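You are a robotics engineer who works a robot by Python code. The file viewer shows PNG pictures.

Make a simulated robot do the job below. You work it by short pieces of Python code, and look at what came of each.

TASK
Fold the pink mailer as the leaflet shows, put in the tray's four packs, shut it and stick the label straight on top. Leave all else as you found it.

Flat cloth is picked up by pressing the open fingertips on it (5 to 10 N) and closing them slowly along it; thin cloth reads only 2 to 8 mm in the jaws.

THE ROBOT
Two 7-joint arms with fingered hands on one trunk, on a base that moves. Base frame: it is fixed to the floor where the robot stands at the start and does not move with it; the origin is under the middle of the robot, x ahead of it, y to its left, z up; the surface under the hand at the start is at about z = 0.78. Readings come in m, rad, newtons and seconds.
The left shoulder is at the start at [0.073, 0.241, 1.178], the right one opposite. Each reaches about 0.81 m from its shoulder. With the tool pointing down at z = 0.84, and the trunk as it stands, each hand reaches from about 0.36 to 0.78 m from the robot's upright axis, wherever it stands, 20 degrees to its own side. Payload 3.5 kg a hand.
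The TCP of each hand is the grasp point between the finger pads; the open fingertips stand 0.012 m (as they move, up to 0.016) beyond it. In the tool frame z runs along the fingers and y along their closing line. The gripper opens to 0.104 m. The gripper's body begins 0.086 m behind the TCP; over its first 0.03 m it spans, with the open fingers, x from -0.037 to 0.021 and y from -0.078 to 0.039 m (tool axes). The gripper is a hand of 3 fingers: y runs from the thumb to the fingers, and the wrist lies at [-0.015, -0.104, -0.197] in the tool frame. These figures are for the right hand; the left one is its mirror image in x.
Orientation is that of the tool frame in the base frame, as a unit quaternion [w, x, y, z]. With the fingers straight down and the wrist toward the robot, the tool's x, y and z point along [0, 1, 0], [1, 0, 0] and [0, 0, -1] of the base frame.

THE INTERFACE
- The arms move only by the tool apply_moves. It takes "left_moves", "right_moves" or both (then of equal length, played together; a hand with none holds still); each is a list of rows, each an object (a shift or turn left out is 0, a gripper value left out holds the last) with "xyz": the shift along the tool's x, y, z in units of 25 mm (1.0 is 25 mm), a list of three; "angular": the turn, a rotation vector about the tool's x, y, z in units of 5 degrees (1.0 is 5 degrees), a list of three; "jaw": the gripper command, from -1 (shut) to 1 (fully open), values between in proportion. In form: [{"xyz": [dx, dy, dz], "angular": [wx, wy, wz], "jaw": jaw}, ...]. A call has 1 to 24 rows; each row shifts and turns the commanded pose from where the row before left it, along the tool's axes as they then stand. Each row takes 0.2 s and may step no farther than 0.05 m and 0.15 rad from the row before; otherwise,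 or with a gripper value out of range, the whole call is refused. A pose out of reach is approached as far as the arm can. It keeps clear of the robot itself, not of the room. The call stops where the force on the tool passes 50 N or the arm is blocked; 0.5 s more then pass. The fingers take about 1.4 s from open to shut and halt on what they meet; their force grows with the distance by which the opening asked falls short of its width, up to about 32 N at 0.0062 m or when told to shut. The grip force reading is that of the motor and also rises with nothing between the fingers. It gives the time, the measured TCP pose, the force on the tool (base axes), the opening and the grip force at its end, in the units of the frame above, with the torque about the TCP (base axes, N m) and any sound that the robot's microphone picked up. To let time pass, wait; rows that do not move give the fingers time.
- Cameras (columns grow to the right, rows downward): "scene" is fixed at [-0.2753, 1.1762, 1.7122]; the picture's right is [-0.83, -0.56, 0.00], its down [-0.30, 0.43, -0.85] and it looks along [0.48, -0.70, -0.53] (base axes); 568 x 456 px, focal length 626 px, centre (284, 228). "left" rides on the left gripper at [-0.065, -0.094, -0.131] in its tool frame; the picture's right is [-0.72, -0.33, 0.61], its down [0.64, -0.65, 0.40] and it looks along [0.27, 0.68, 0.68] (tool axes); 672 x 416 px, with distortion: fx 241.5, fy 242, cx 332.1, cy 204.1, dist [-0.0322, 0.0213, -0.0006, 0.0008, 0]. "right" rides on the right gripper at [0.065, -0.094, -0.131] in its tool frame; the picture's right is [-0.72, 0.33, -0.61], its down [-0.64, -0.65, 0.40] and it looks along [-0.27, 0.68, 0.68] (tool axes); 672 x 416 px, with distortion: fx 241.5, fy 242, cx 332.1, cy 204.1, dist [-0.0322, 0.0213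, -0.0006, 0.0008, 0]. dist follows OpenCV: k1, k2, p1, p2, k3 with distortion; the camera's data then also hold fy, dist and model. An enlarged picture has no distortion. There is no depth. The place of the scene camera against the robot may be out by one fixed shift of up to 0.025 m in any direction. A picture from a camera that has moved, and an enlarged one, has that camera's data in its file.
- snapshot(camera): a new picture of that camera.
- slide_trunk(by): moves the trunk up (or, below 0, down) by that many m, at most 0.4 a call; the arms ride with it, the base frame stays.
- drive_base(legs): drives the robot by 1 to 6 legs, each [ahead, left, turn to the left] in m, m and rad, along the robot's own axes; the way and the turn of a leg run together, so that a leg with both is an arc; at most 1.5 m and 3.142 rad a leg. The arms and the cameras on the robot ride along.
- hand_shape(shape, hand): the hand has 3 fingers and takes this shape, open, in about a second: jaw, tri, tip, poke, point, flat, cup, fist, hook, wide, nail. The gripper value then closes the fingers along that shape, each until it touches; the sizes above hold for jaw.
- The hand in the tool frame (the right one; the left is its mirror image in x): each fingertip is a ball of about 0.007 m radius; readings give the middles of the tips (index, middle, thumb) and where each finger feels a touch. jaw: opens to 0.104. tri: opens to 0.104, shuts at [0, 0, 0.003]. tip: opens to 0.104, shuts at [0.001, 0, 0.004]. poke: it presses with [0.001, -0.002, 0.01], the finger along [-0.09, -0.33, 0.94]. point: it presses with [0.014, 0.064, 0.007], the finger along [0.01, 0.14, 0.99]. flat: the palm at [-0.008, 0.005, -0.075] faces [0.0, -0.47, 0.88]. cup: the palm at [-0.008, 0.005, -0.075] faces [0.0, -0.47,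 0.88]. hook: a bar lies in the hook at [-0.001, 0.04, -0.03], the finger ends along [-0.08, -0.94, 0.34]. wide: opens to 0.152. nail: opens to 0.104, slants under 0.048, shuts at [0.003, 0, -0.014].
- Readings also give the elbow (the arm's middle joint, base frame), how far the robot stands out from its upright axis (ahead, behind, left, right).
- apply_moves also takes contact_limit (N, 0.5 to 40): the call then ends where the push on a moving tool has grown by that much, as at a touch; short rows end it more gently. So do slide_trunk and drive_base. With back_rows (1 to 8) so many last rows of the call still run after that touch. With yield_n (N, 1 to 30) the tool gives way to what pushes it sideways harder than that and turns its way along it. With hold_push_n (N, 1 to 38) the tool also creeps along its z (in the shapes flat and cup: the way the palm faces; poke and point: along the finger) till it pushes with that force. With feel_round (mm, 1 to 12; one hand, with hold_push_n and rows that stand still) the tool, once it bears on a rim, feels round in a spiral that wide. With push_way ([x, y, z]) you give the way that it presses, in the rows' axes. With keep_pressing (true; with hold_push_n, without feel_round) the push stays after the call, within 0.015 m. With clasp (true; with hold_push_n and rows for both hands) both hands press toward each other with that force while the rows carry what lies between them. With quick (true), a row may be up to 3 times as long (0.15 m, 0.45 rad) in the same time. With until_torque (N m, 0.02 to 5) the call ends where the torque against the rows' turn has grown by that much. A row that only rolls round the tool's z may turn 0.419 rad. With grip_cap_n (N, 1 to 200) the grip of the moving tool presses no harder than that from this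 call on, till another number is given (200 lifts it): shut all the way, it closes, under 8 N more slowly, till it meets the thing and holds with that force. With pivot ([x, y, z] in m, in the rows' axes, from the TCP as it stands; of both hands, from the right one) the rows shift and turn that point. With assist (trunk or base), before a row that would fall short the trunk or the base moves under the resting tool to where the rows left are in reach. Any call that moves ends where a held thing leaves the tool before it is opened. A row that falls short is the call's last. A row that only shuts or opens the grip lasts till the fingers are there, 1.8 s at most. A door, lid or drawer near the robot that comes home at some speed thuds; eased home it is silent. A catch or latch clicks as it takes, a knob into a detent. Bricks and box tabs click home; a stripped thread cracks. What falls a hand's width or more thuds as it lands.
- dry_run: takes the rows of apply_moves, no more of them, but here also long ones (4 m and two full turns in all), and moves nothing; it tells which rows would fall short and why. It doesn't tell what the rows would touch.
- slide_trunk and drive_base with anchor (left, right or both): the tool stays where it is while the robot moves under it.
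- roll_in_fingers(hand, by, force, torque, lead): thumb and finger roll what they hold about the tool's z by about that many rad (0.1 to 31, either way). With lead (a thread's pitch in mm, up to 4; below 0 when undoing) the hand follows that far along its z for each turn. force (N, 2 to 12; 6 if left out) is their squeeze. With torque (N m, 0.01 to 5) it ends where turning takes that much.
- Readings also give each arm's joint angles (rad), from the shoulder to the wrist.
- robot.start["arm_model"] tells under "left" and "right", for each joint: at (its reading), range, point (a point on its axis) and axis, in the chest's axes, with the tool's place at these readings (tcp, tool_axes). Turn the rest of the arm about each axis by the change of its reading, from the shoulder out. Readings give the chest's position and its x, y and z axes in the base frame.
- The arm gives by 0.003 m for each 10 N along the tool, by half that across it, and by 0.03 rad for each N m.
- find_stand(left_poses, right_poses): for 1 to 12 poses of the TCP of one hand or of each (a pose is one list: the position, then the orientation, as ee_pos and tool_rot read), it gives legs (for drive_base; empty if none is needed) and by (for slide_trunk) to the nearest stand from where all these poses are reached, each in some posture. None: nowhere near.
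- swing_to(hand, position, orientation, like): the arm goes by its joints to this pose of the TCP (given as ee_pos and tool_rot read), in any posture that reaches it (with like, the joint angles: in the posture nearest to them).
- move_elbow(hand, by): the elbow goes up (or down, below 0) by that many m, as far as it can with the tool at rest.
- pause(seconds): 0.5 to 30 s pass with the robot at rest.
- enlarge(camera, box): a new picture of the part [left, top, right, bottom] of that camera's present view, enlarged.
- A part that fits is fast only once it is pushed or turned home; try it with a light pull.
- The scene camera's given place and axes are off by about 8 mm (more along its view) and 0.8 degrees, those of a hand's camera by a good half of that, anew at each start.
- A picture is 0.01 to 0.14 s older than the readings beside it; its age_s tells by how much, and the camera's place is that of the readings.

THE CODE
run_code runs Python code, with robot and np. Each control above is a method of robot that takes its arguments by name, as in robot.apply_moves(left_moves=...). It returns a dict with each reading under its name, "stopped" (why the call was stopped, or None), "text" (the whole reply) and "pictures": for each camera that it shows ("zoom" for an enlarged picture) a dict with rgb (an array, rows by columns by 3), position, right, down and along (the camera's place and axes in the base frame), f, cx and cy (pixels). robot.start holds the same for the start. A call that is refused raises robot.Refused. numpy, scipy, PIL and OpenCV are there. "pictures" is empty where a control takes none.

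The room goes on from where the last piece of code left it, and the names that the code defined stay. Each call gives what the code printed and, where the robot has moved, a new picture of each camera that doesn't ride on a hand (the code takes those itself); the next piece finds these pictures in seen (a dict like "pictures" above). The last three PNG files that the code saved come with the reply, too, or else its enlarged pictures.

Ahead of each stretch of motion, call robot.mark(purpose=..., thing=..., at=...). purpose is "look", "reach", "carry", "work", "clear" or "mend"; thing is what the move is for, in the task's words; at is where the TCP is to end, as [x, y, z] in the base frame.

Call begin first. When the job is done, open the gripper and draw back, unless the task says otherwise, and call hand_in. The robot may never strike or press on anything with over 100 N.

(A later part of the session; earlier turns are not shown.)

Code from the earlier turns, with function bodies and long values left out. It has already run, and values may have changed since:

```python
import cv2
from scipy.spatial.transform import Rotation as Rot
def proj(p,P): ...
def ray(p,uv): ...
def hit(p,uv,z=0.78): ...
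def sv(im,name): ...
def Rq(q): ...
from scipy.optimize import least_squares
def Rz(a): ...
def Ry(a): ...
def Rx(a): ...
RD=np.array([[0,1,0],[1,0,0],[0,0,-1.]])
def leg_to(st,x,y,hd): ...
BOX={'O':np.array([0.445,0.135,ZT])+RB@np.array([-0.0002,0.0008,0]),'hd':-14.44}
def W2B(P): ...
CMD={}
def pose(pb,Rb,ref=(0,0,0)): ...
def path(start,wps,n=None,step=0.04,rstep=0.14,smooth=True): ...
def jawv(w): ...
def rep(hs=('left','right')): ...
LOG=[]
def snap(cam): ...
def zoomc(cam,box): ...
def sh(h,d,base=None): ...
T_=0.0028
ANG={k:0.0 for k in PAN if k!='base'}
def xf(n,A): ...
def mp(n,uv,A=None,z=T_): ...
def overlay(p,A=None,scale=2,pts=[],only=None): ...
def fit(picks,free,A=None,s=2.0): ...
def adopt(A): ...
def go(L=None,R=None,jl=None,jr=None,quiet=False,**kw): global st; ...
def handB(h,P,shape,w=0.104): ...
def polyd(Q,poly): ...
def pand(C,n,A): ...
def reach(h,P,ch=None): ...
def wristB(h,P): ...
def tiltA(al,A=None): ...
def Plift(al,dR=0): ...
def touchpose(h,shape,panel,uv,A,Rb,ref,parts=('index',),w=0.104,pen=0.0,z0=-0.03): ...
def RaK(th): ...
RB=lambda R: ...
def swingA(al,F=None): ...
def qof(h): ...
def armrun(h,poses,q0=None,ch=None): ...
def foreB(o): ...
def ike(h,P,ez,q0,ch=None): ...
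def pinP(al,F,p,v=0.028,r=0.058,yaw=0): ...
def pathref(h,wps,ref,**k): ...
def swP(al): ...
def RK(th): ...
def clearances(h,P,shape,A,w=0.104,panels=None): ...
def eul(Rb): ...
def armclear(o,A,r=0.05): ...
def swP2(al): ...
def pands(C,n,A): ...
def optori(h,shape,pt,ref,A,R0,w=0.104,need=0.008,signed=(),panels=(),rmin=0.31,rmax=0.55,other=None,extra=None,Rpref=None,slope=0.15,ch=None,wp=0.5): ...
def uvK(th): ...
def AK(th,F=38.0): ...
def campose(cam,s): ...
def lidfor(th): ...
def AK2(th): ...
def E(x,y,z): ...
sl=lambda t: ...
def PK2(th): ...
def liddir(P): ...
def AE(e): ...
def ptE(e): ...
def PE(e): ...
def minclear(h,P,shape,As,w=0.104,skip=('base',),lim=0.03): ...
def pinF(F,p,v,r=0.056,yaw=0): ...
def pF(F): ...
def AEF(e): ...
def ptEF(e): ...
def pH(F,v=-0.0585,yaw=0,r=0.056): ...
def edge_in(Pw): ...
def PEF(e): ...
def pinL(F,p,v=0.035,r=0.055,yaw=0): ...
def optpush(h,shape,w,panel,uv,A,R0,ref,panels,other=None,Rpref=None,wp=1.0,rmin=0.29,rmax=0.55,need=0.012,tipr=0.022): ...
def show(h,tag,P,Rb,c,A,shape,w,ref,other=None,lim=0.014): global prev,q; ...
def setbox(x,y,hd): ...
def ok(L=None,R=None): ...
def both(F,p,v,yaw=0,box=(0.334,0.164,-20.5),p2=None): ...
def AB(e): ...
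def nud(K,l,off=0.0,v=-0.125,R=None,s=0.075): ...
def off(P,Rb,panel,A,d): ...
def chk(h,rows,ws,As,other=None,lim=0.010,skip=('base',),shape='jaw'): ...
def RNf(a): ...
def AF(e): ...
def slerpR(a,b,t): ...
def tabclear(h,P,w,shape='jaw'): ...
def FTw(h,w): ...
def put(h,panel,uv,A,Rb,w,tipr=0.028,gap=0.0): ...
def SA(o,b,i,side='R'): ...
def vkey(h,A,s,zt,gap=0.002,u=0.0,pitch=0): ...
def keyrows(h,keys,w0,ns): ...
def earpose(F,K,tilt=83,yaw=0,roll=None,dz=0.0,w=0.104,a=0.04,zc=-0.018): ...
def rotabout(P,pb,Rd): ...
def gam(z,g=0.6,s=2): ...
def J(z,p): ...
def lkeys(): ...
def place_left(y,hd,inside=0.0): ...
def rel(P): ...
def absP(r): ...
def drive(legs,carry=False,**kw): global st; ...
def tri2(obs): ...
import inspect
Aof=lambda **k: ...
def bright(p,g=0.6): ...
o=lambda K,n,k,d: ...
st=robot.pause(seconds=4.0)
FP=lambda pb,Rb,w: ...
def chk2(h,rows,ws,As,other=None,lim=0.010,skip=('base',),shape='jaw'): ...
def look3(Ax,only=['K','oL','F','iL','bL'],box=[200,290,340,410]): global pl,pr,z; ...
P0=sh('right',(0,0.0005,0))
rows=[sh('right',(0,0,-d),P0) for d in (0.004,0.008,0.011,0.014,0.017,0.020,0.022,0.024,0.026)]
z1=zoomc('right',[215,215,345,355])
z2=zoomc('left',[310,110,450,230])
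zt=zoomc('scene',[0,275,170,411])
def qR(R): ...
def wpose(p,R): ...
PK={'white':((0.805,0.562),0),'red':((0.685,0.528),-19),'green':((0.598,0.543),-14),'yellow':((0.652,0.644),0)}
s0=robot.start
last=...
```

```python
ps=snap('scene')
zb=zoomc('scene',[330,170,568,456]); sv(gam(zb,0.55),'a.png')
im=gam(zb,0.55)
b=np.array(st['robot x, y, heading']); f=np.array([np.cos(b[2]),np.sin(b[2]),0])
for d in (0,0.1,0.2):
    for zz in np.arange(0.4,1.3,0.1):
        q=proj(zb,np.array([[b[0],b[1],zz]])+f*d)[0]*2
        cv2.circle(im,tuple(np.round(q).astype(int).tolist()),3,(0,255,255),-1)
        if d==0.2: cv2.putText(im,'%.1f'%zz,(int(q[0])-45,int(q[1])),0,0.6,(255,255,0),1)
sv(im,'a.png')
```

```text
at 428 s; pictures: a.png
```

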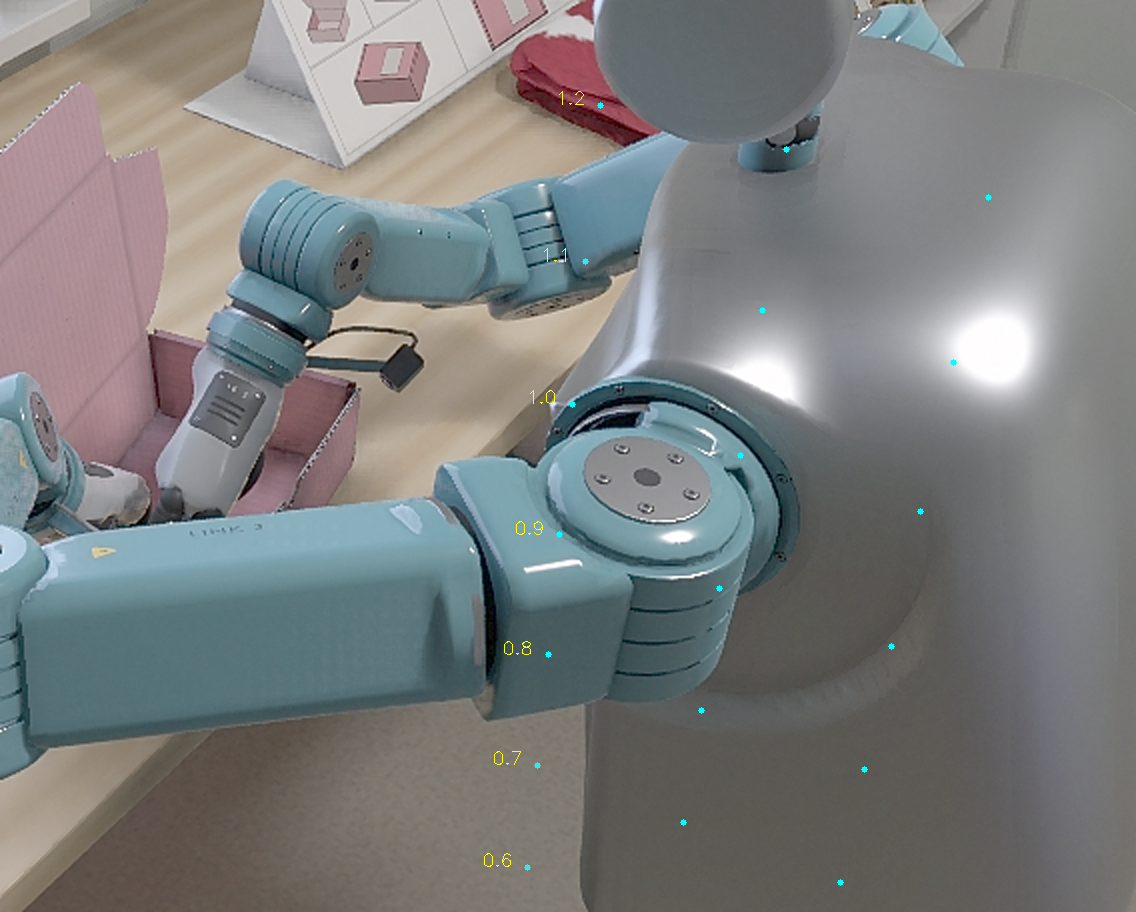

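```python
def tuckR(beta,rho,gam_,A=None,a=0.040,v=-0.088):
    A=dict(A or ANG,tuck=beta); c=mp('tuck',(0.309+a,v),A,z=T_/2)
    Rl,_=xf('lid',A); lean=np.degrees(np.arctan2(-Rl[0,0],Rl[2,0]))   # lid lean forward
    R0=np.array([[0,0,1],[1,0,0],[0,1,0]],float).T
    Rb=Ry(-(rho+lean))@Rx(-gam_)@R0
    return pose(c,Rb,(-0.002,0,0.003)),A
for g in (0,25,45):
    print('gamma',g)
    KT=[tuckR(b,r,g) for b,r in((0,0),(30,38),(60,65),(90,85),(112,92))]
    for P,A in KT: chk2('right',[P],[0.003],[A],skip=('base','tuck'),lim=0.02)
    print(ok(R=[sh('right',(0,0,0.03)),pose((-0.06,-0.1,0.16),E(20,-10,80)),sh('right',(0,-0.06,0.0),KT[0][0])]+[k[0] for k in KT]))
```

```text
gamma 0
0 [ 0.109 -0.091  0.271] [90.  0. -7.] 0.003 0.417 tab (218, 'wrist') []
0 [ 0.087 -0.091  0.268] [90.  0. 31.] 0.003 0.433 tab (150, 'wrist') []
0 [ 0.07  -0.091  0.255] [90.  0. 58.] 0.003 0.468 tab (107, 'wrist') []
0 [ 0.062 -0.091  0.235] [90. -0. 78.] 0.003 0.504 tab (78, 'wrist') []
0 [ 0.063 -0.091  0.22 ] [90.  0. 85.] 0.003 0.522 tab (63, 'wrist') [(16, 'palm2', 'dR'), (16, 'thumb', 'dR'), (19, 'middle', 'lid')]
every row is in reach
gamma 25
0 [ 0.109 -0.09   0.272] [65.  3. -7.] 0.003 0.421 tab (253, 'middle') []
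0 [ 0.087 -0.09   0.269] [ 68. -12.  28.] 0.003 0.372 tab (224, 'wrist') []
0 [ 0.069 -0.09   0.255] [ 76. -21.  55.] 0.003 0.383 tab (153, 'wrist') []
0 [ 0.061 -0.09   0.235] [ 84. -24.  76.] 0.003 0.419 tab (97, 'wrist') []
0 [ 0.062 -0.09   0.22 ] [ 87. -25.  84.] 0.003 0.441 tab (71, 'wrist') []
every row is in reach
gamma 45
0 [ 0.109 -0.089  0.273] [45.  5. -5.] 0.003 0.432 tab (254, 'middle') []
0 [ 0.086 -0.089  0.269] [ 49. -21.  23.] 0.003 0.333 tab (255, 'thumb') []
0 [ 0.069 -0.089  0.256] [ 62. -37.  48.] 0.003 0.321 tab (185, 'wrist') []
0 [ 0.06  -0.089  0.235] [ 78. -44.  73.] 0.003 0.357 tab (109, 'wrist') []
0 [ 0.061 -0.089  0.22 ] [ 85. -45.  82.] 0.003 0.383 tab (76, 'wrist') []
every row is in reach
at 428 s; pictures: scene
```

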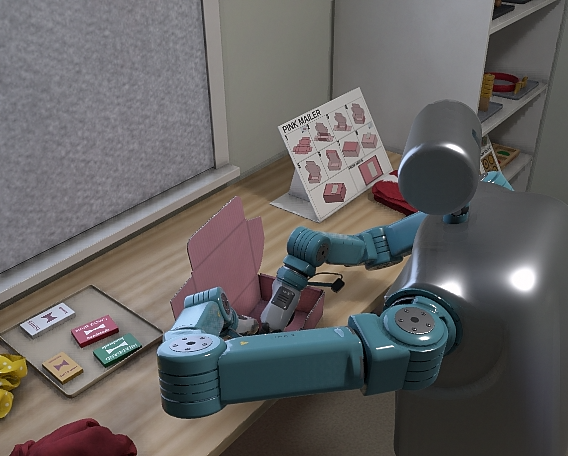

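```python
park=pose((0.0,-0.215,0.265),E(55,0,12))
wps=[sh('right',(-0.004,-0.002,0.032)),pose((-0.072,0.045,0.128),Ry(-14)@E(8,0,86)),pose((-0.055,-0.09,0.19),E(28,-6,55)),park]
rows=[sh('right',(0,0,0.012))]+path(sh('right',(0,0,0.012)),wps,step=0.035,rstep=0.13)
othL=handB('left',(np.array(st['left_ee_pos']),Rq(st['left_tool_rot'])),'jaw',0.0105)
ws=[0]*5+list(np.linspace(0.005,0.04,len(rows)-5)); print(len(rows))
chk2('right',rows,ws,[ANG],other=othL); print(ok(R=rows))
```

```text
17
0 [-0.052  0.114  0.085] [  7. -16.  92.] 0 0.374 tab (73, 'index') [(-2, 'index', 'bL'), (-1, 'index', 'oL'), (1, 'index', 'eFL'), (1, 'index', 'iL')]
1 [-0.059  0.1    0.109] [  7. -16.  91.] 0 0.357 tab (97, 'thumb') [(15, 'middle', 'other palm')]
2 [-0.066  0.069  0.12 ] [  8. -15.  89.] 0 0.334 tab (108, 'thumb') [(20, 'middle', 'other palm')]
3 [-0.071  0.04   0.13 ] [  9. -13.  87.] 0 0.315 tab (118, 'thumb') []
4 [-0.069  0.017  0.141] [ 12. -11.  81.] 0 0.305 tab (128, 'thumb') []
5 [-0.066 -0.006  0.151] [ 15. -10.  76.] 0.005 0.296 tab (138, 'thumb') []
6 [-0.063 -0.028  0.162] [18. -8. 70.] 0.008 0.29 tab (147, 'thumb') []
7 [-0.06  -0.051  0.172] [22. -7. 65.] 0.011 0.286 tab (157, 'thumb') []
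8 [-0.057 -0.074  0.183] [26. -6. 59.] 0.015 0.284 tab (166, 'thumb') []
9 [-0.053 -0.095  0.193] [29. -5. 53.] 0.018 0.287 tab (176, 'thumb') []
10 [-0.045 -0.112  0.203] [32. -3. 48.] 0.021 0.296 tab (185, 'thumb') []
11 [-0.038 -0.13   0.214] [36. -2. 42.] 0.024 0.306 tab (196, 'thumb') []
12 [-0.03  -0.147  0.224] [40. -1. 36.] 0.027 0.316 tab (206, 'thumb') []
13 [-0.023 -0.164  0.234] [43.  0. 30.] 0.03 0.327 tab (217, 'thumb') []
14 [-0.015 -0.181  0.244] [47.  0. 24.] 0.034 0.337 tab (228, 'thumb') []
15 [-0.008 -0.198  0.255] [51.  0. 18.] 0.037 0.347 tab (239, 'thumb') []
16 [ 0.    -0.215  0.265] [55.  0. 12.] 0.04 0.357 tab (251, 'thumb') []
every row is in reach
at 428 s; pictures: scene
```

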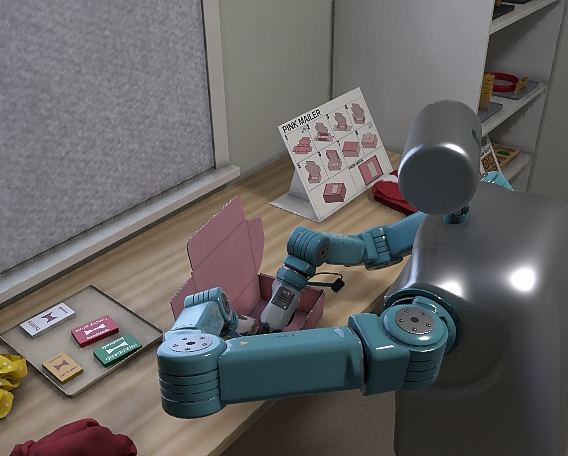

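```python
up1=sh('right',(0,0,0.014)); up2=sh('right',(-0.002,0,0.03))
rows=[up1,up2]+path(up2,wps[1:],step=0.035,rstep=0.13)
ws=[0]*5+list(np.linspace(0.005,0.04,len(rows)-5))
robot.mark(purpose="clear",thing="mailer's left wall",at=rows[-1][0].tolist())
go(R=rows,L=[CMD['left']],jr=[jawv(w) for w in ws],jl=-1,grip_cap_n=26)
z=zoomc('scene',[140,190,400,450]); sv(overlay(z,ANG,only=['K','oL','F','lid','tuck','dL','dR','oR']),'a.png')
pr=snap('right'); sv(overlay(bright(pr),ANG,only=['K','oL','F','lid','tuck','dL','dR','oR','iL']),'b.png')
```

```text
t 432.5 stopped: None
left tcp [-0.0038  0.1211  0.0362] err [ 1.2 -1.2 -0.2] 0.15 F [-0.7  1.2  0.4] w 0.0074 gf 25.8 elb [-0.11  0.45  0.34]
   tips [[-6.3, 113.4, 32.9], [9.2, 113.6, 35.0], [-3.2, 131.5, 34.4]]
right tcp [-0.0007 -0.2135  0.2654] err [-0.7  1.5  0.4] 0.21 F [-0.1  1.  -0.5] w 0.0385 gf 0.1 elb [-0.31 -0.45  0.17]
   tips [[24.2, -203.5, 273.0], [27.5, -212.6, 258.9], [-27.8, -214.6, 259.3]]
   >> left_touch: [[-0.0035, 0.0042, 0.0028], [0.0138, 0.0041, 0.0025], [0.001, -0.005, 0.0021]]
   >> left joints allow a turn about the tool's z of: [5.76, -0.175]
   >> right joints allow a turn about the tool's z of: [3.142, -2.269]
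at 433 s; pictures: scene, a.png, b.png
```

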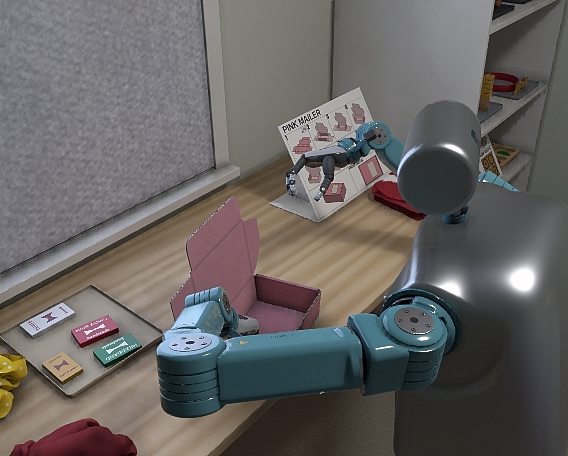

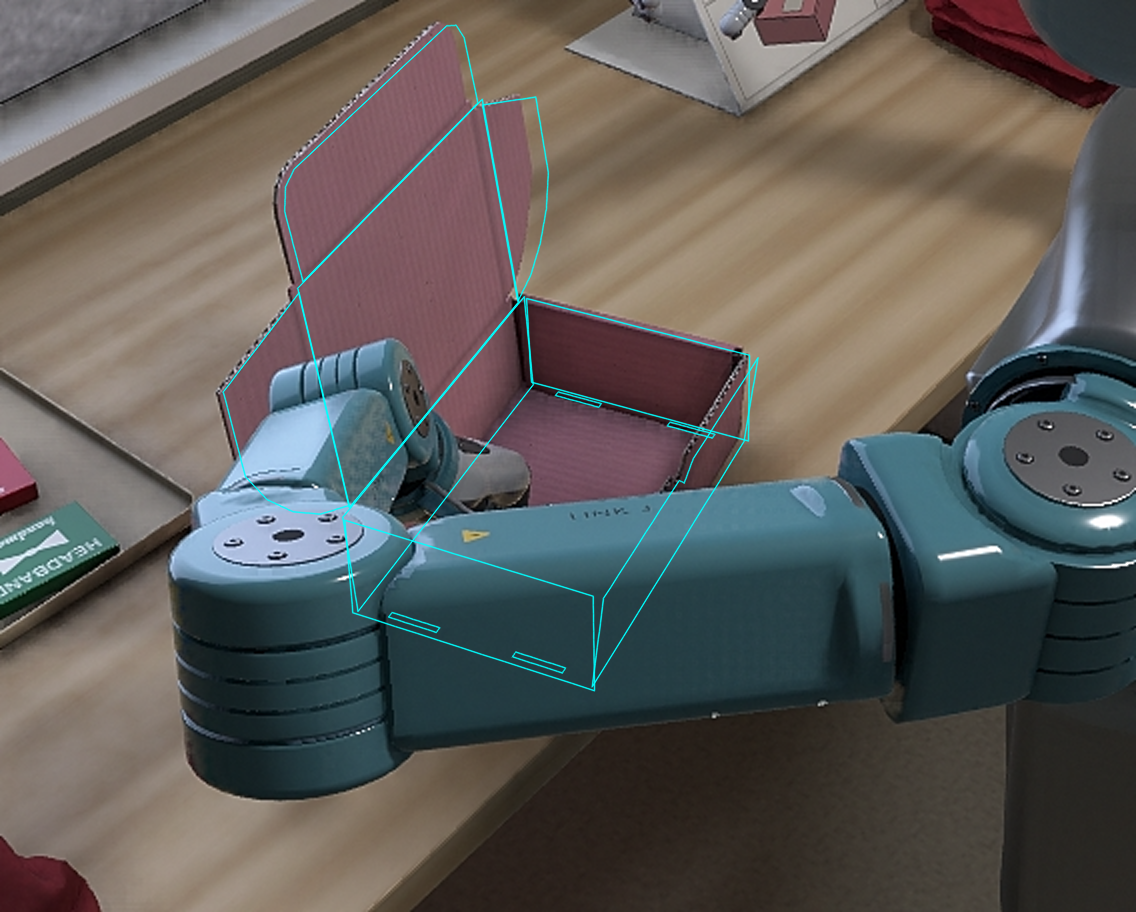

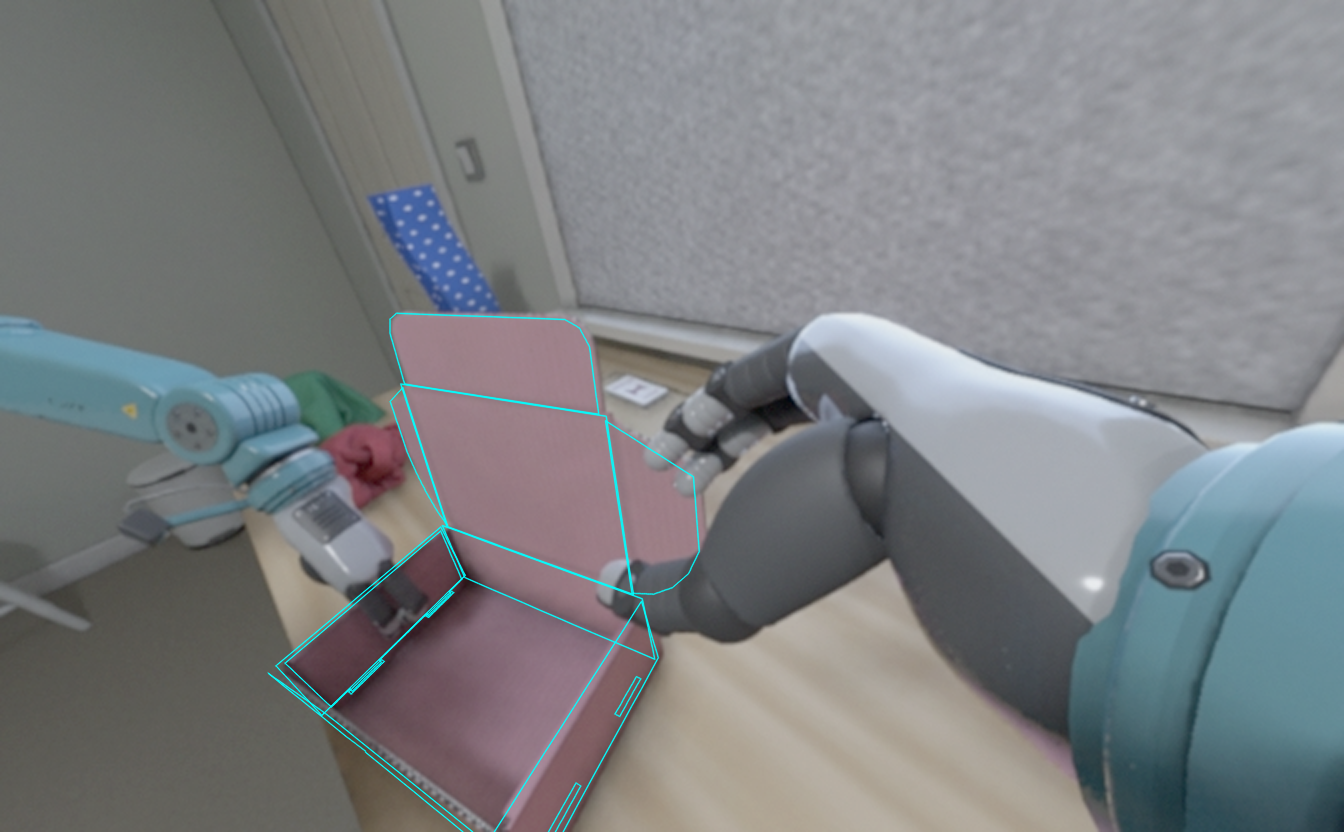

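```python
leg=leg_to(st,-0.03,0.38,-25); print(leg)
a0=np.array(st['robot x, y, heading']); tgt=np.r_[-0.03,0.38,0]+Rz(-25-np.degrees(a0[2]))@(CMD['left'][0]-np.r_[a0[:2],0])
robot.mark(purpose="carry",thing="pink mailer",at=tgt.tolist())
BOX['hd']+=1.5; BOX['O']=BOX['O']+np.array([0.003,0.001,0])
drive([leg],carry=True,contact_limit=20)
print(BOX)
z=zoomc('scene',[170,160,430,420]); sv(overlay(z,ANG,only=['K','oL','F','lid','tuck','dL','dR','oR']),'a.png')
pr=snap('right'); sv(overlay(bright(pr),ANG,only=['K','oL','F','lid','tuck','dL','dR','oR','iL']),'b.png')
```

```text
[0.07592917435612817, 0.10783554256681332, -0.5223323129985824]
[-0.0331  0.3789 -0.438 ]
t 437.2 stopped: None
left tcp [-0.0015  0.1222  0.0368] err [ 0.5 -0.1  0.2] 0.15 F [ 0.1 -0.1 -0.7] w 0.0074 gf 26.0 elb [-0.1   0.45  0.34]
   tips [[-4.2, 114.7, 33.5], [11.7, 115.0, 35.7], [-0.2, 133.2, 34.5]]
right tcp [-0.004  -0.2138  0.2659] err [ 0.9 -0.7  0.5] 0.09 F [ 1.  -0.4 -0.3] w 0.0385 gf 0.2 elb [-0.32 -0.44  0.17]
   tips [[21.1, -204.4, 273.5], [24.2, -213.6, 259.4], [-31.1, -214.3, 259.8]]
   >> left_touch: [[-0.0045, 0.0048, 0.0031], [0.0134, 0.0019, -0.0002], [0.0019, -0.0062, 0.0023]]
{'O': array([0.3985, 0.1766, 0.78  ]), 'hd': np.float64(-18.636752623870308)}
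at 437 s; pictures: scene, a.png, b.png
```

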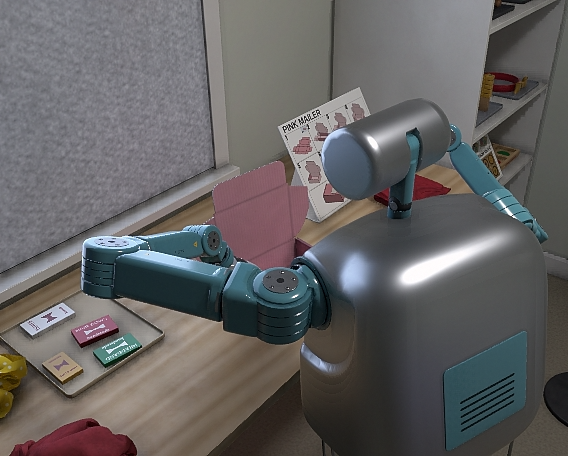

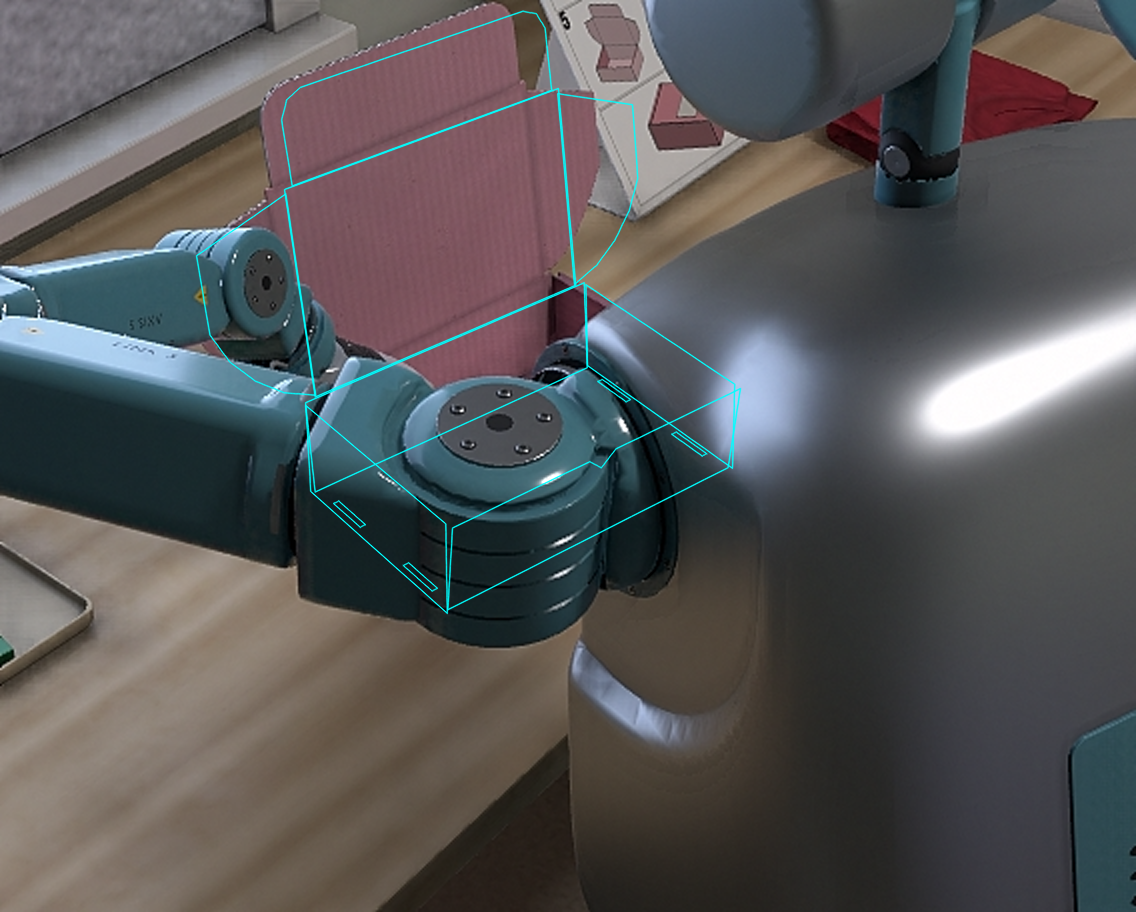

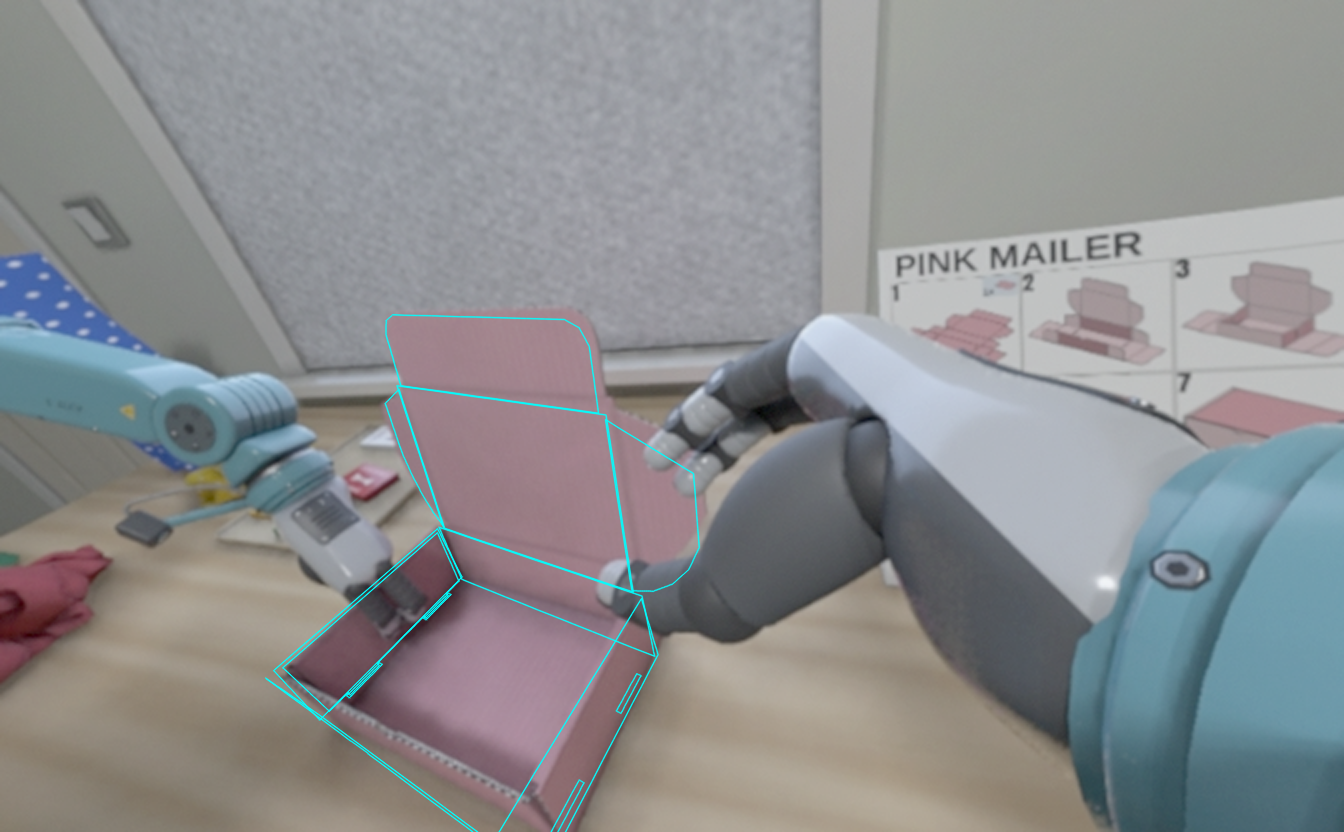

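```python
pr=snap('right'); zr=zoomc('right',[110,140,380,416]); sv(gam(zr),'a.png')
pl=snap('left'); sv(gam(pl),'b.png')
z=zoomc('scene',[190,150,330,280]); sv(gam(z),'c.png')
```

```text
at 437 s; pictures: a.png, b.png, c.png
```

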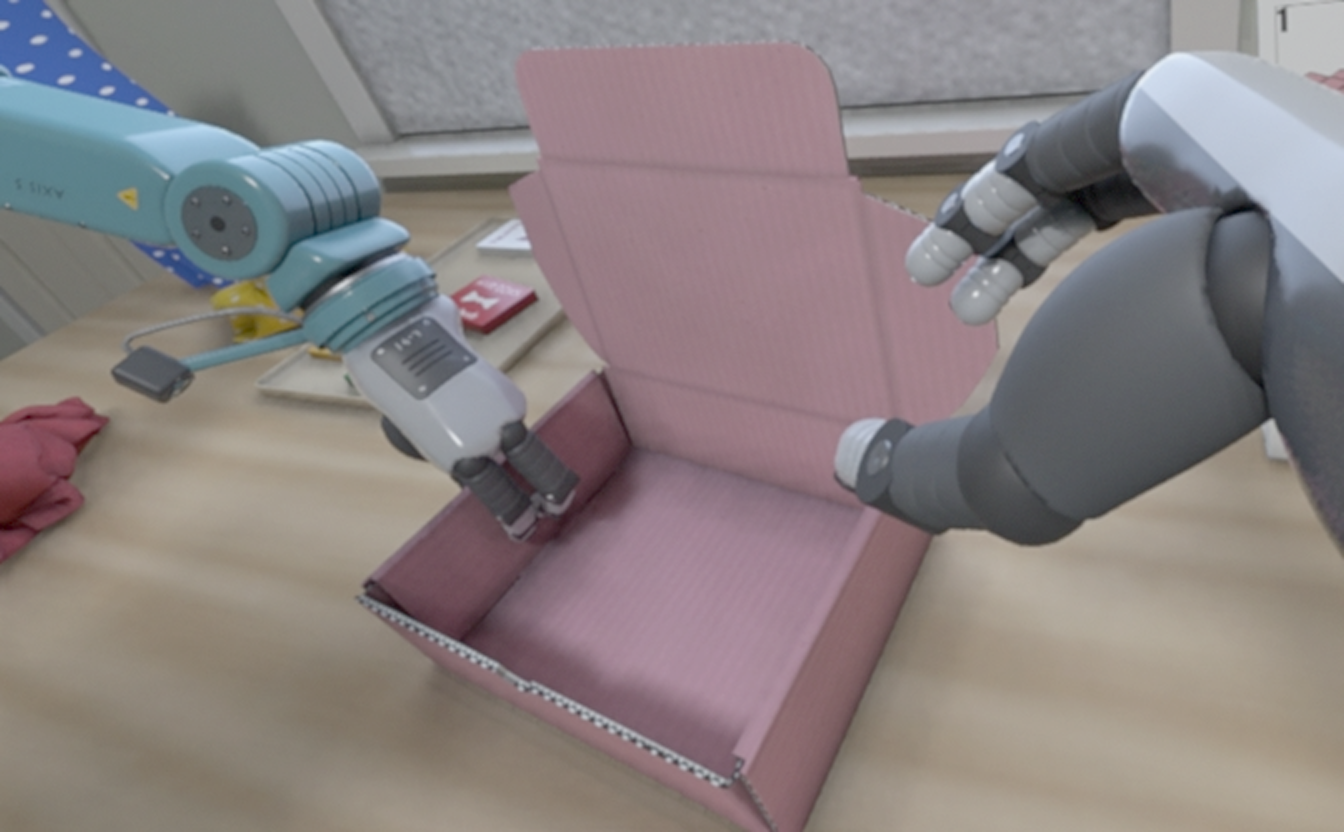

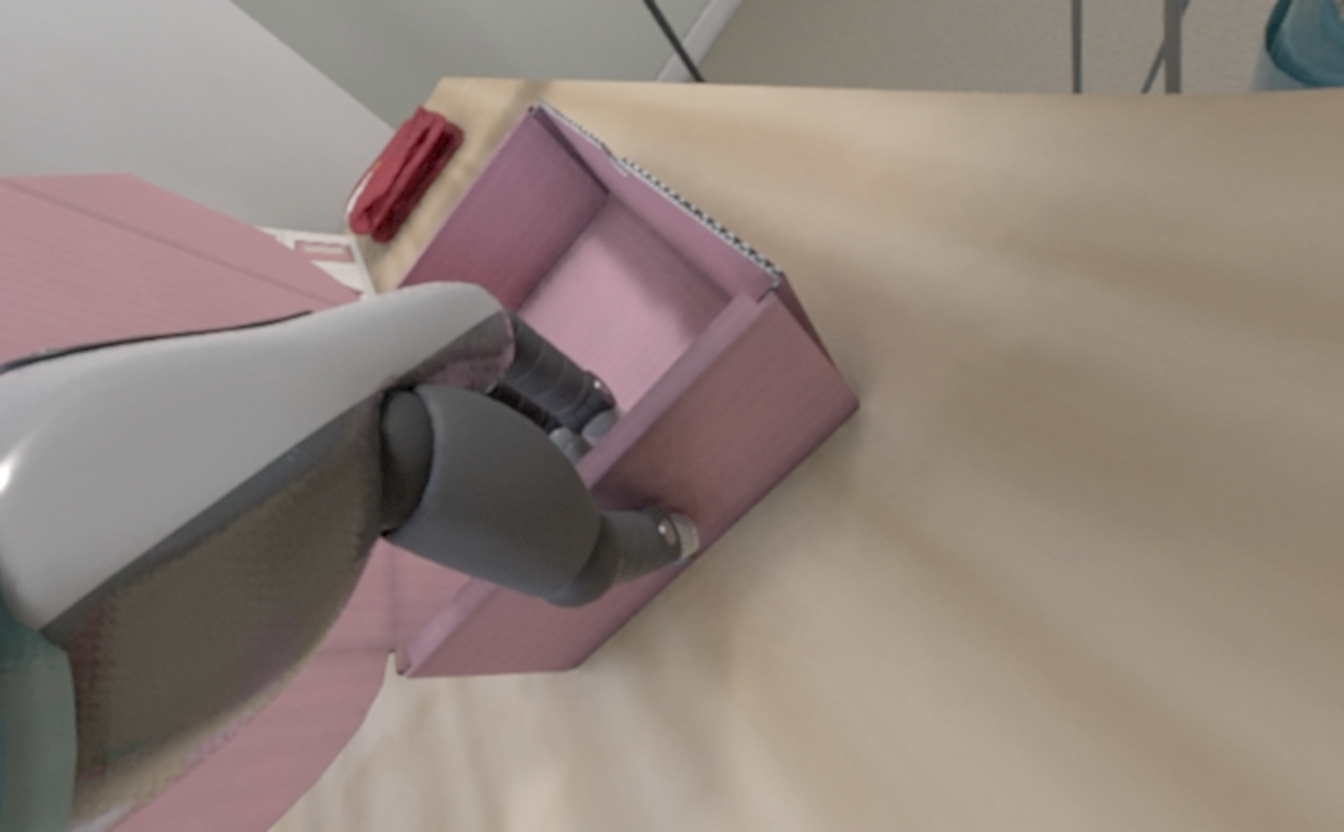

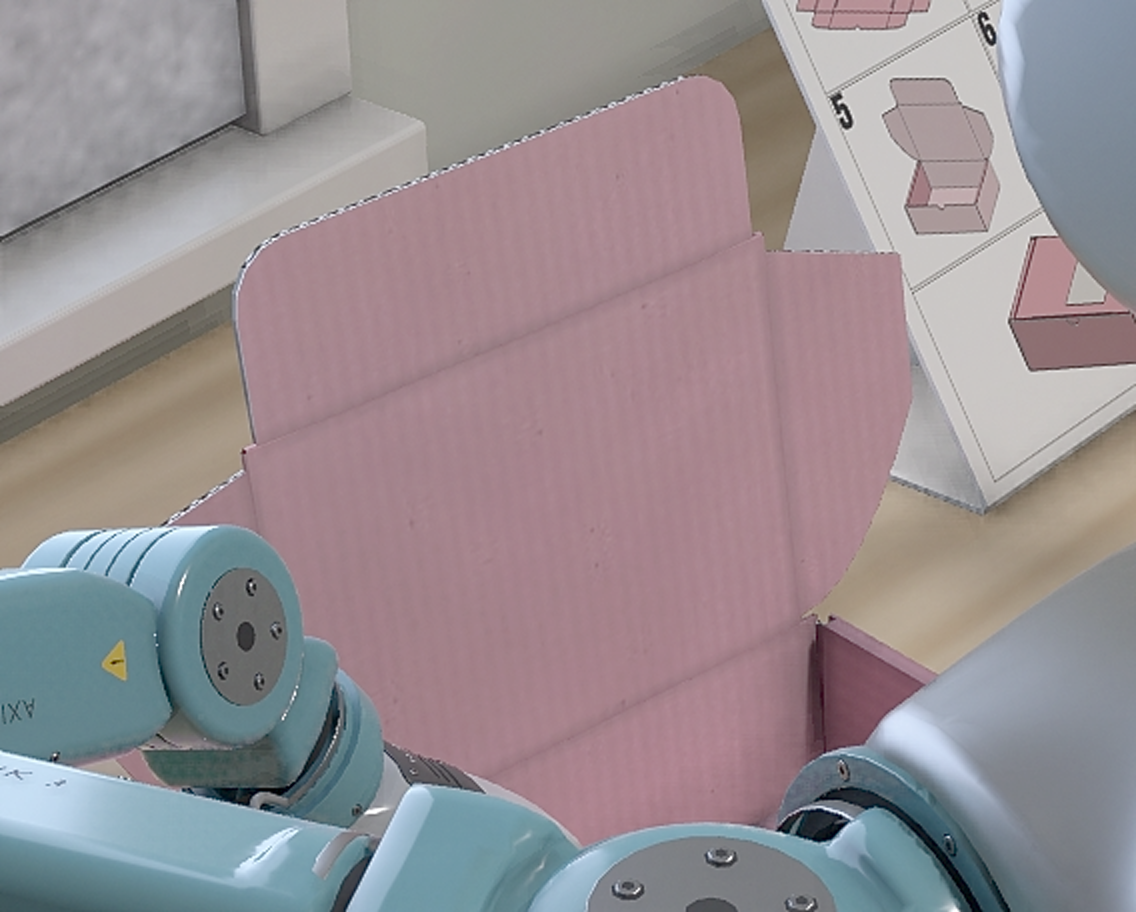

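```python
picks=[(zr,'F',(-0.1522,0.121,0.0014),(360,597)),(zr,'F',(-0.1522,-0.121,0.0014),(727,785)),(zr,'oR',(-0.0805,-0.197,0),(745,766)),(zr,'oL',(0.0805,0.197,0.001),(597,371)),
(zr,'lid',(0.3085,-0.113),(858,179)),(zr,'lid',(0.3085,0.113),(539,161)),(zr,'dL',(0.277,0.176),(511,187)),(zr,'dR',(0.219,-0.176),(997,348)),
(pl,'oL',(-0.0805,0.197,0),(777,296)),(pl,'oL',(0.0805,0.197,0),(407,677)),(pl,'oL',(-0.0805,0.1255,0),(860,404)),(pl,'oL',(0.0805,0.1255,0),(578,666)),(pl,'F',(-0.1522,0.121,0.0014),(782,274)),(pl,'F',(-0.1522,-0.121,0.0014),(541,103)),
(z,'lid',(0.3085,-0.113),(761,235)),(z,'lid',(0.3085,0.113),(245,451)),(z,'dR',(0.277,-0.176),(899,254)),(z,'oR',(0.0805,-0.197,0.001),(832,617))]
A=fit(picks,['du','dv','dh','lid','F','dL','dR'])
adopt(A); print(BOX)
sv(overlay(bright(zr),ANG,only=['K','oL','F','lid','tuck','dL','dR','oR','iL']),'a.png')
zt=zoomc('scene',[0,275,170,411]); sv(gam(zt,0.9),'b.png')
```

```text
{'du': np.float64(15.0), 'dv': np.float64(1.2), 'dh': np.float64(4.3), 'lid': np.float64(-4.9), 'F': np.float64(84.1), 'dL': np.float64(-15.8), 'dR': np.float64(-1.7)} res mm [-6.8 -2.2  0.5 -0.6 -0.3  0.6 -3.8 -4.4  1.4 -2.5 -2.2 -6.6 -0.3 -3.6  0.7  0.6 -1.  -0.1  0.4 -2.1  0.3  0.1 -3.5  2.   0.5 -1.  -1.3 -3.9  1.2 -1.9  0.1
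 -0.8 -0.2  0.3 -0.2  0.2]
{'O': array([0.4131, 0.173 , 0.78  ]), 'hd': np.float64(-14.300987550565399)}
at 437 s; pictures: a.png, b.png
```

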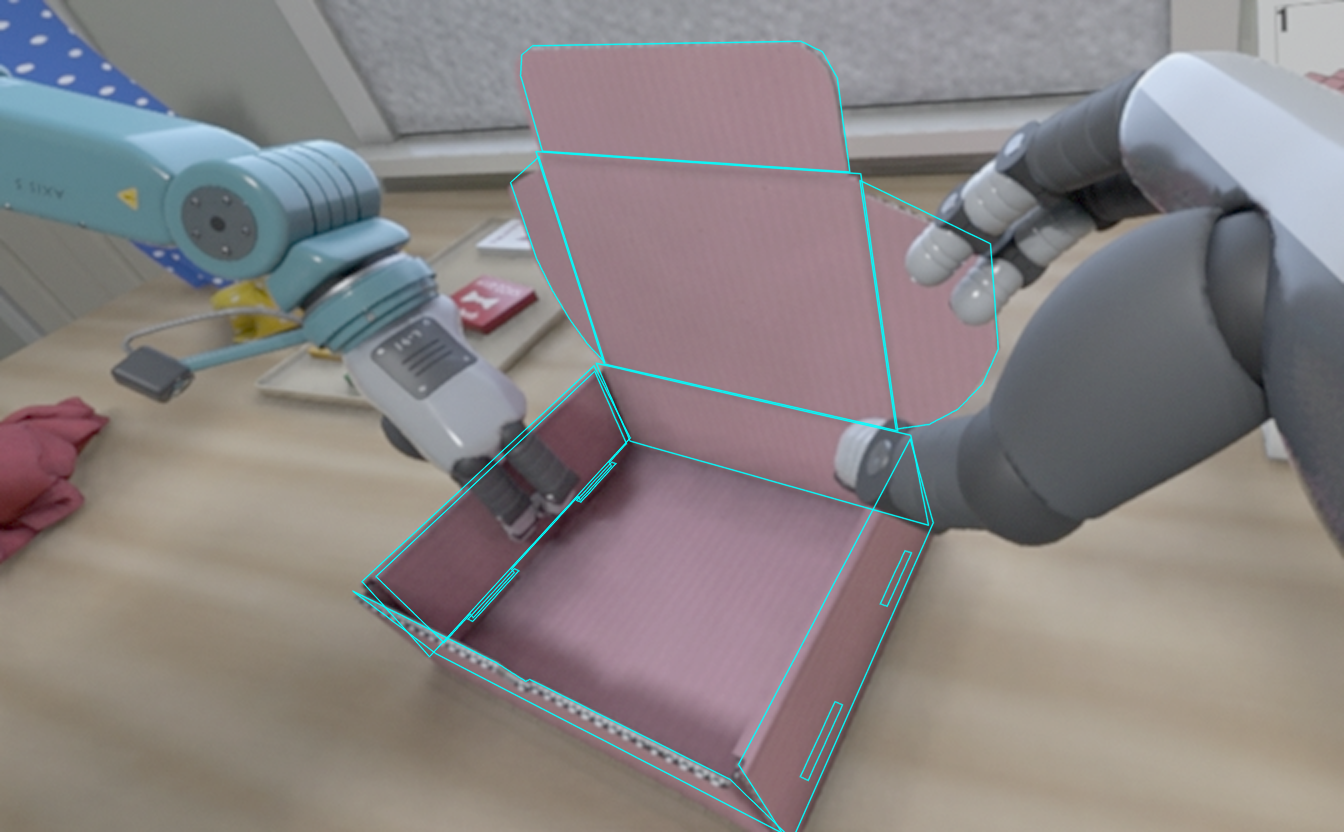

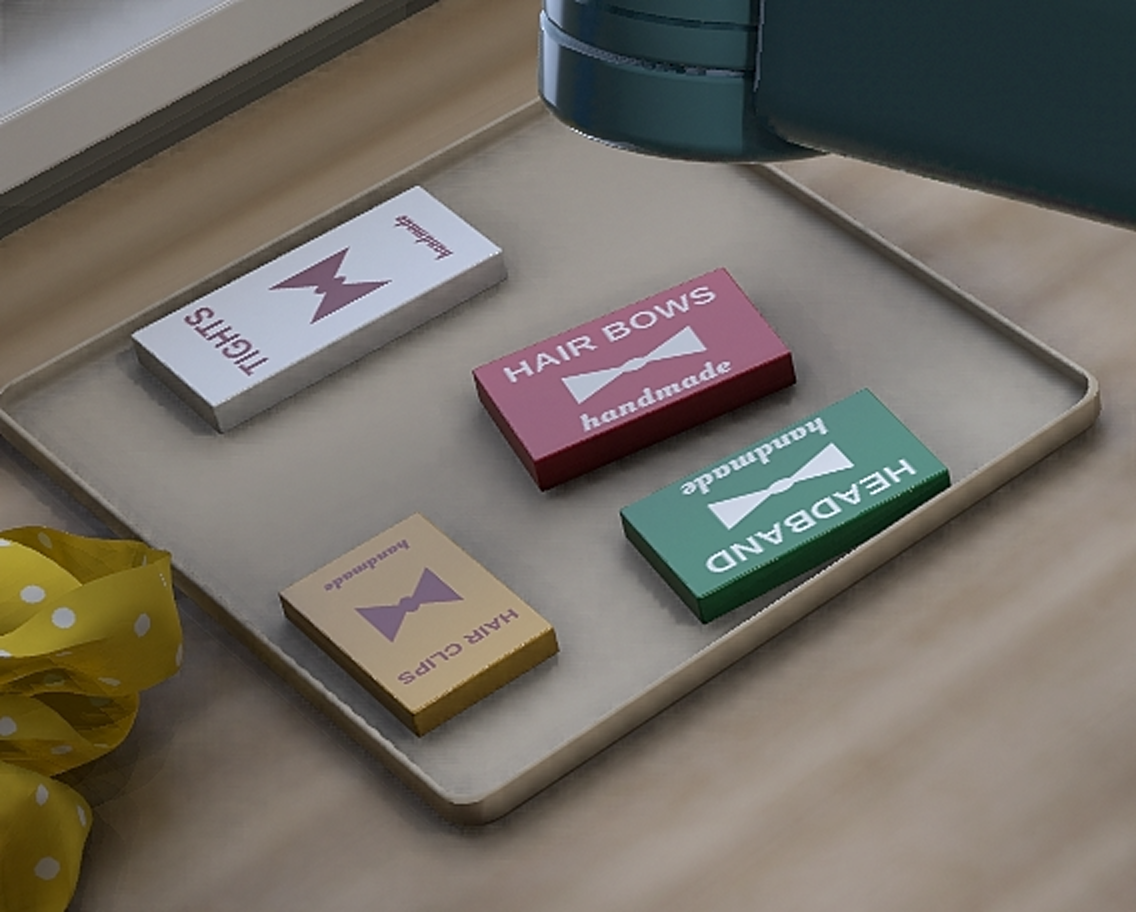

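```python
PX={'white':([(132,335),(416,185),(501,251),(216,408)],[(3,(221,433)),(2,(507,275))]),
'red':([(473,372),(723,267),(791,352),(536,462)],[(3,(542,491)),(2,(796,383))]),
'green':([(621,510),(865,389),(947,466),(700,599)],[(3,(705,623))]),
'yellow':([(279,593),(417,513),(552,627),(414,714)],[(3,(419,736)),(2,(558,649))])}
ZF=0.783
def pcorn(x,zf=ZF):
    cx,cy,yaw,a,b,h=x; return np.array([np.r_[cx,cy,zf+h]+Rz(yaw)@np.array([sx*a/2,sy*b/2,0]) for sx,sy in((1,1),(1,-1),(-1,-1),(-1,1))])
PK={}
for n,(top,bot) in PX.items():
    def f(x):
        C=pcorn(x); r=list((proj(zt,C)*2-np.array(top)).ravel())
        for i,px in bot: r+=list(proj(zt,C[i]-[0,0,x[5]])*2-np.array(px))
        return r
    c=hit(zt,np.mean(top,0)/2,0.797); s=least_squares(f,[c[0],c[1],0,0.055,0.09,0.015]); PK[n]=s.x
    print(n,np.round(s.x,4),np.round(np.abs(s.fun).max(),1))
b_=hit(zt,np.array((472,827))/2,0.78); print('bottom',b_)
for zz in (0.79,0.795,0.80): print(zz,np.round(hit(zt,np.array((468,803))/2,zz),4))
TRIM=[hit(zt,np.array(p)/2,0.794) for p in((300,228),(520,108),(760,165),(1070,358),(1060,420),(520,775),(430,778),(40,445))]
print(np.round(TRIM,4))
```

```text
white [ 0.8078  0.5605 -7.9446  0.0558  0.109   0.011 ] 1.2
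red [  0.686    0.5273 -19.2557   0.0565   0.0893   0.0131] 0.9
green [  0.5975   0.5417 -14.3383   0.0532   0.0891   0.011 ] 1.7
yellow [ 0.6551  0.6439 -7.9702  0.0789  0.0489  0.0094] 0.8
bottom [0.5786 0.688  0.78  ]
0.79 [0.5781 0.6875 0.79  ]
0.795 [0.5734 0.6902 0.795 ]
0.8 [0.5688 0.6929 0.8   ]
[[0.8429 0.541  0.794 ]
 [0.833  0.4511 0.794 ]
 [0.7331 0.4265 0.794 ]
 [0.5651 0.443  0.794 ]
 [0.546  0.4679 0.794 ]
 [0.5703 0.6736 0.794 ]
 [0.592  0.6893 0.794 ]
 [0.8205 0.6622 0.794 ]]
at 437 s; pictures: none, as the robot has not moved
```

```python
def wp(p,yaw,tilt=0): return (np.array(p,float),Rz(yaw)@Ry(-tilt)@RD)
W=PK['white']
P_h=wp((W[0]-0.004,W[1],0.835),W[2]); P_g=wp((W[0]-0.004,W[1],0.795),W[2])
L0=CMD['left']; print(np.round(W2B(L0[0]),4),eul(RB(L0[1])))
out=[sh('left',(0,0,0.03)),sh('left',(0,0.002,0.062))]
w1=pose((-0.005,0.20,0.125),E(0,0,-68)); w2=pose((0.10,0.34,0.115),E(0,0,-30))
rows=out+path(out[-1],[w1,w2,P_h],step=0.04,rstep=0.14); print(len(rows))
othR=handB('right',CMD['right'],'jaw',0.04)
chk2('left',rows+[P_g],[0.04]*5+[0.07]*30,[ANG],other=othR,lim=0.015)
print(ok(L=rows+[P_g]))
o_=armrun('left',rows+[P_g]); print([armclear(x,ANG) for x in o_][::3]); print([round(x['m'],2) for x in o_])
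print(st['right_fingertips'],st['right_gripper_width'])
```

```text
[-0.0078  0.122   0.0366] [  4.  -0. -96.]
17
0 [-0.008  0.122  0.067] [  4.  -0. -96.] 0.04 0.376 tab (54, 'middle') [(11, 'index', 'iL'), (13, 'middle', 'iL'), (15, 'index', 'bL')]
1 [-0.008  0.124  0.099] [  4.  -0. -96.] 0.04 0.372 tab (86, 'middle') []
2 [-0.007  0.145  0.106] [  3.  -0. -88.] 0.04 0.355 tab (93, 'middle') []
3 [-0.006  0.165  0.113] [  2.   0. -81.] 0.04 0.338 tab (101, 'middle') []
4 [-0.006  0.186  0.12 ] [  1.   0. -73.] 0.04 0.323 tab (109, 'middle') []
5 [0.001 0.208 0.124] [ -0.   0. -66.] 0.07 0.316 tab (113, 'middle') []
6 [0.022 0.236 0.122] [ -0.   0. -58.] 0.07 0.324 tab (111, 'middle') []
7 [0.043 0.263 0.12 ] [ -0.   0. -51.] 0.07 0.335 tab (109, 'middle') []
8 [0.063 0.291 0.118] [ -0.   0. -43.] 0.07 0.348 tab (107, 'middle') []
9 [0.084 0.319 0.117] [ -0.   0. -36.] 0.07 0.362 tab (106, 'middle') []
10 [0.107 0.345 0.113] [ -0.   0. -29.] 0.07 0.38 tab (102, 'middle') []
11 [0.136 0.366 0.103] [ -0.   0. -23.] 0.07 0.407 tab (92, 'middle') []
12 [0.166 0.387 0.094] [ -0.   0. -17.] 0.07 0.434 tab (83, 'middle') []
13 [0.195 0.408 0.084] [ -0.   0. -11.] 0.07 0.462 tab (73, 'middle') []
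14 [0.224 0.43  0.074] [-0.  0. -5.] 0.07 0.492 tab (63, 'middle') []
15 [0.254 0.451 0.065] [-0.  0.  1.] 0.07 0.522 tab (54, 'middle') []
16 [0.283 0.472 0.055] [-0.  0.  6.] 0.07 0.553 tab (44, 'middle') []
17 [0.283 0.472 0.015] [-0.  0.  6.] 0.07 0.56 tab (4, 'middle') []
every row is in reach
[(0.08, 'dL'), (0.145, 'dL'), (0.193, 'dL'), (0.234, 'dL'), (0.238, 'table'), (0.211, 'table')]
[np.float64(0.39), np.float64(0.39), np.float64(0.25), np.float64(0.1), np.float64(0.0), np.float64(0.0), np.float64(0.0), np.float64(0.0), np.float64(0.0), np.float64(0.0), np.float64(0.0), np.float64(0.0), np.float64(0.0), np.float64(0.0), np.float64(0.0), np.float64(0.0), np.float64(0.0), np.float64(0.0)]
[[0.0065, 0.0268, 0.0039], [-0.0106, 0.0265, 0.0045], [0.0001, -0.0277, 0.0025]] 0.0385
at 437 s; pictures: scene
```

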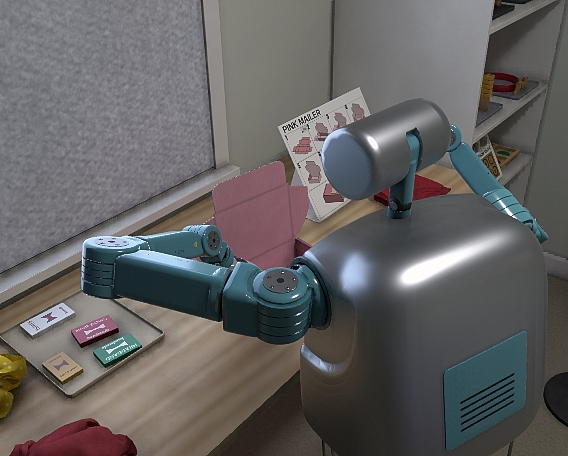

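```python
J1=[hit(zt,np.array(p)/2,0.78) for p in((0,238),(436,0))]; print('wall foot',np.round(J1,3))
def planeline(p,a,b):
    o,d1=ray(p,np.array(a)/2); _,d2=ray(p,np.array(b)/2); n=np.cross(d1,d2); return n/np.linalg.norm(n),o
def line2(l1,l2,y):
    (n1,o1),(n2,o2)=l1,l2; return np.linalg.solve(np.array([n1,n2,[0,1,0]]),[n1@o1,n2@o2,y])
zs=zoomc('right',[170,180,330,215]); sv(gam(zs),'a.png')
zs2=zoomc('scene',[0,200,170,336]); sv(gam(zs2,0.9),'b.png')
```

```text
wall foot [[0.946 0.594 0.78 ]
 [0.932 0.411 0.78 ]]
at 437 s; pictures: a.png, b.png
```

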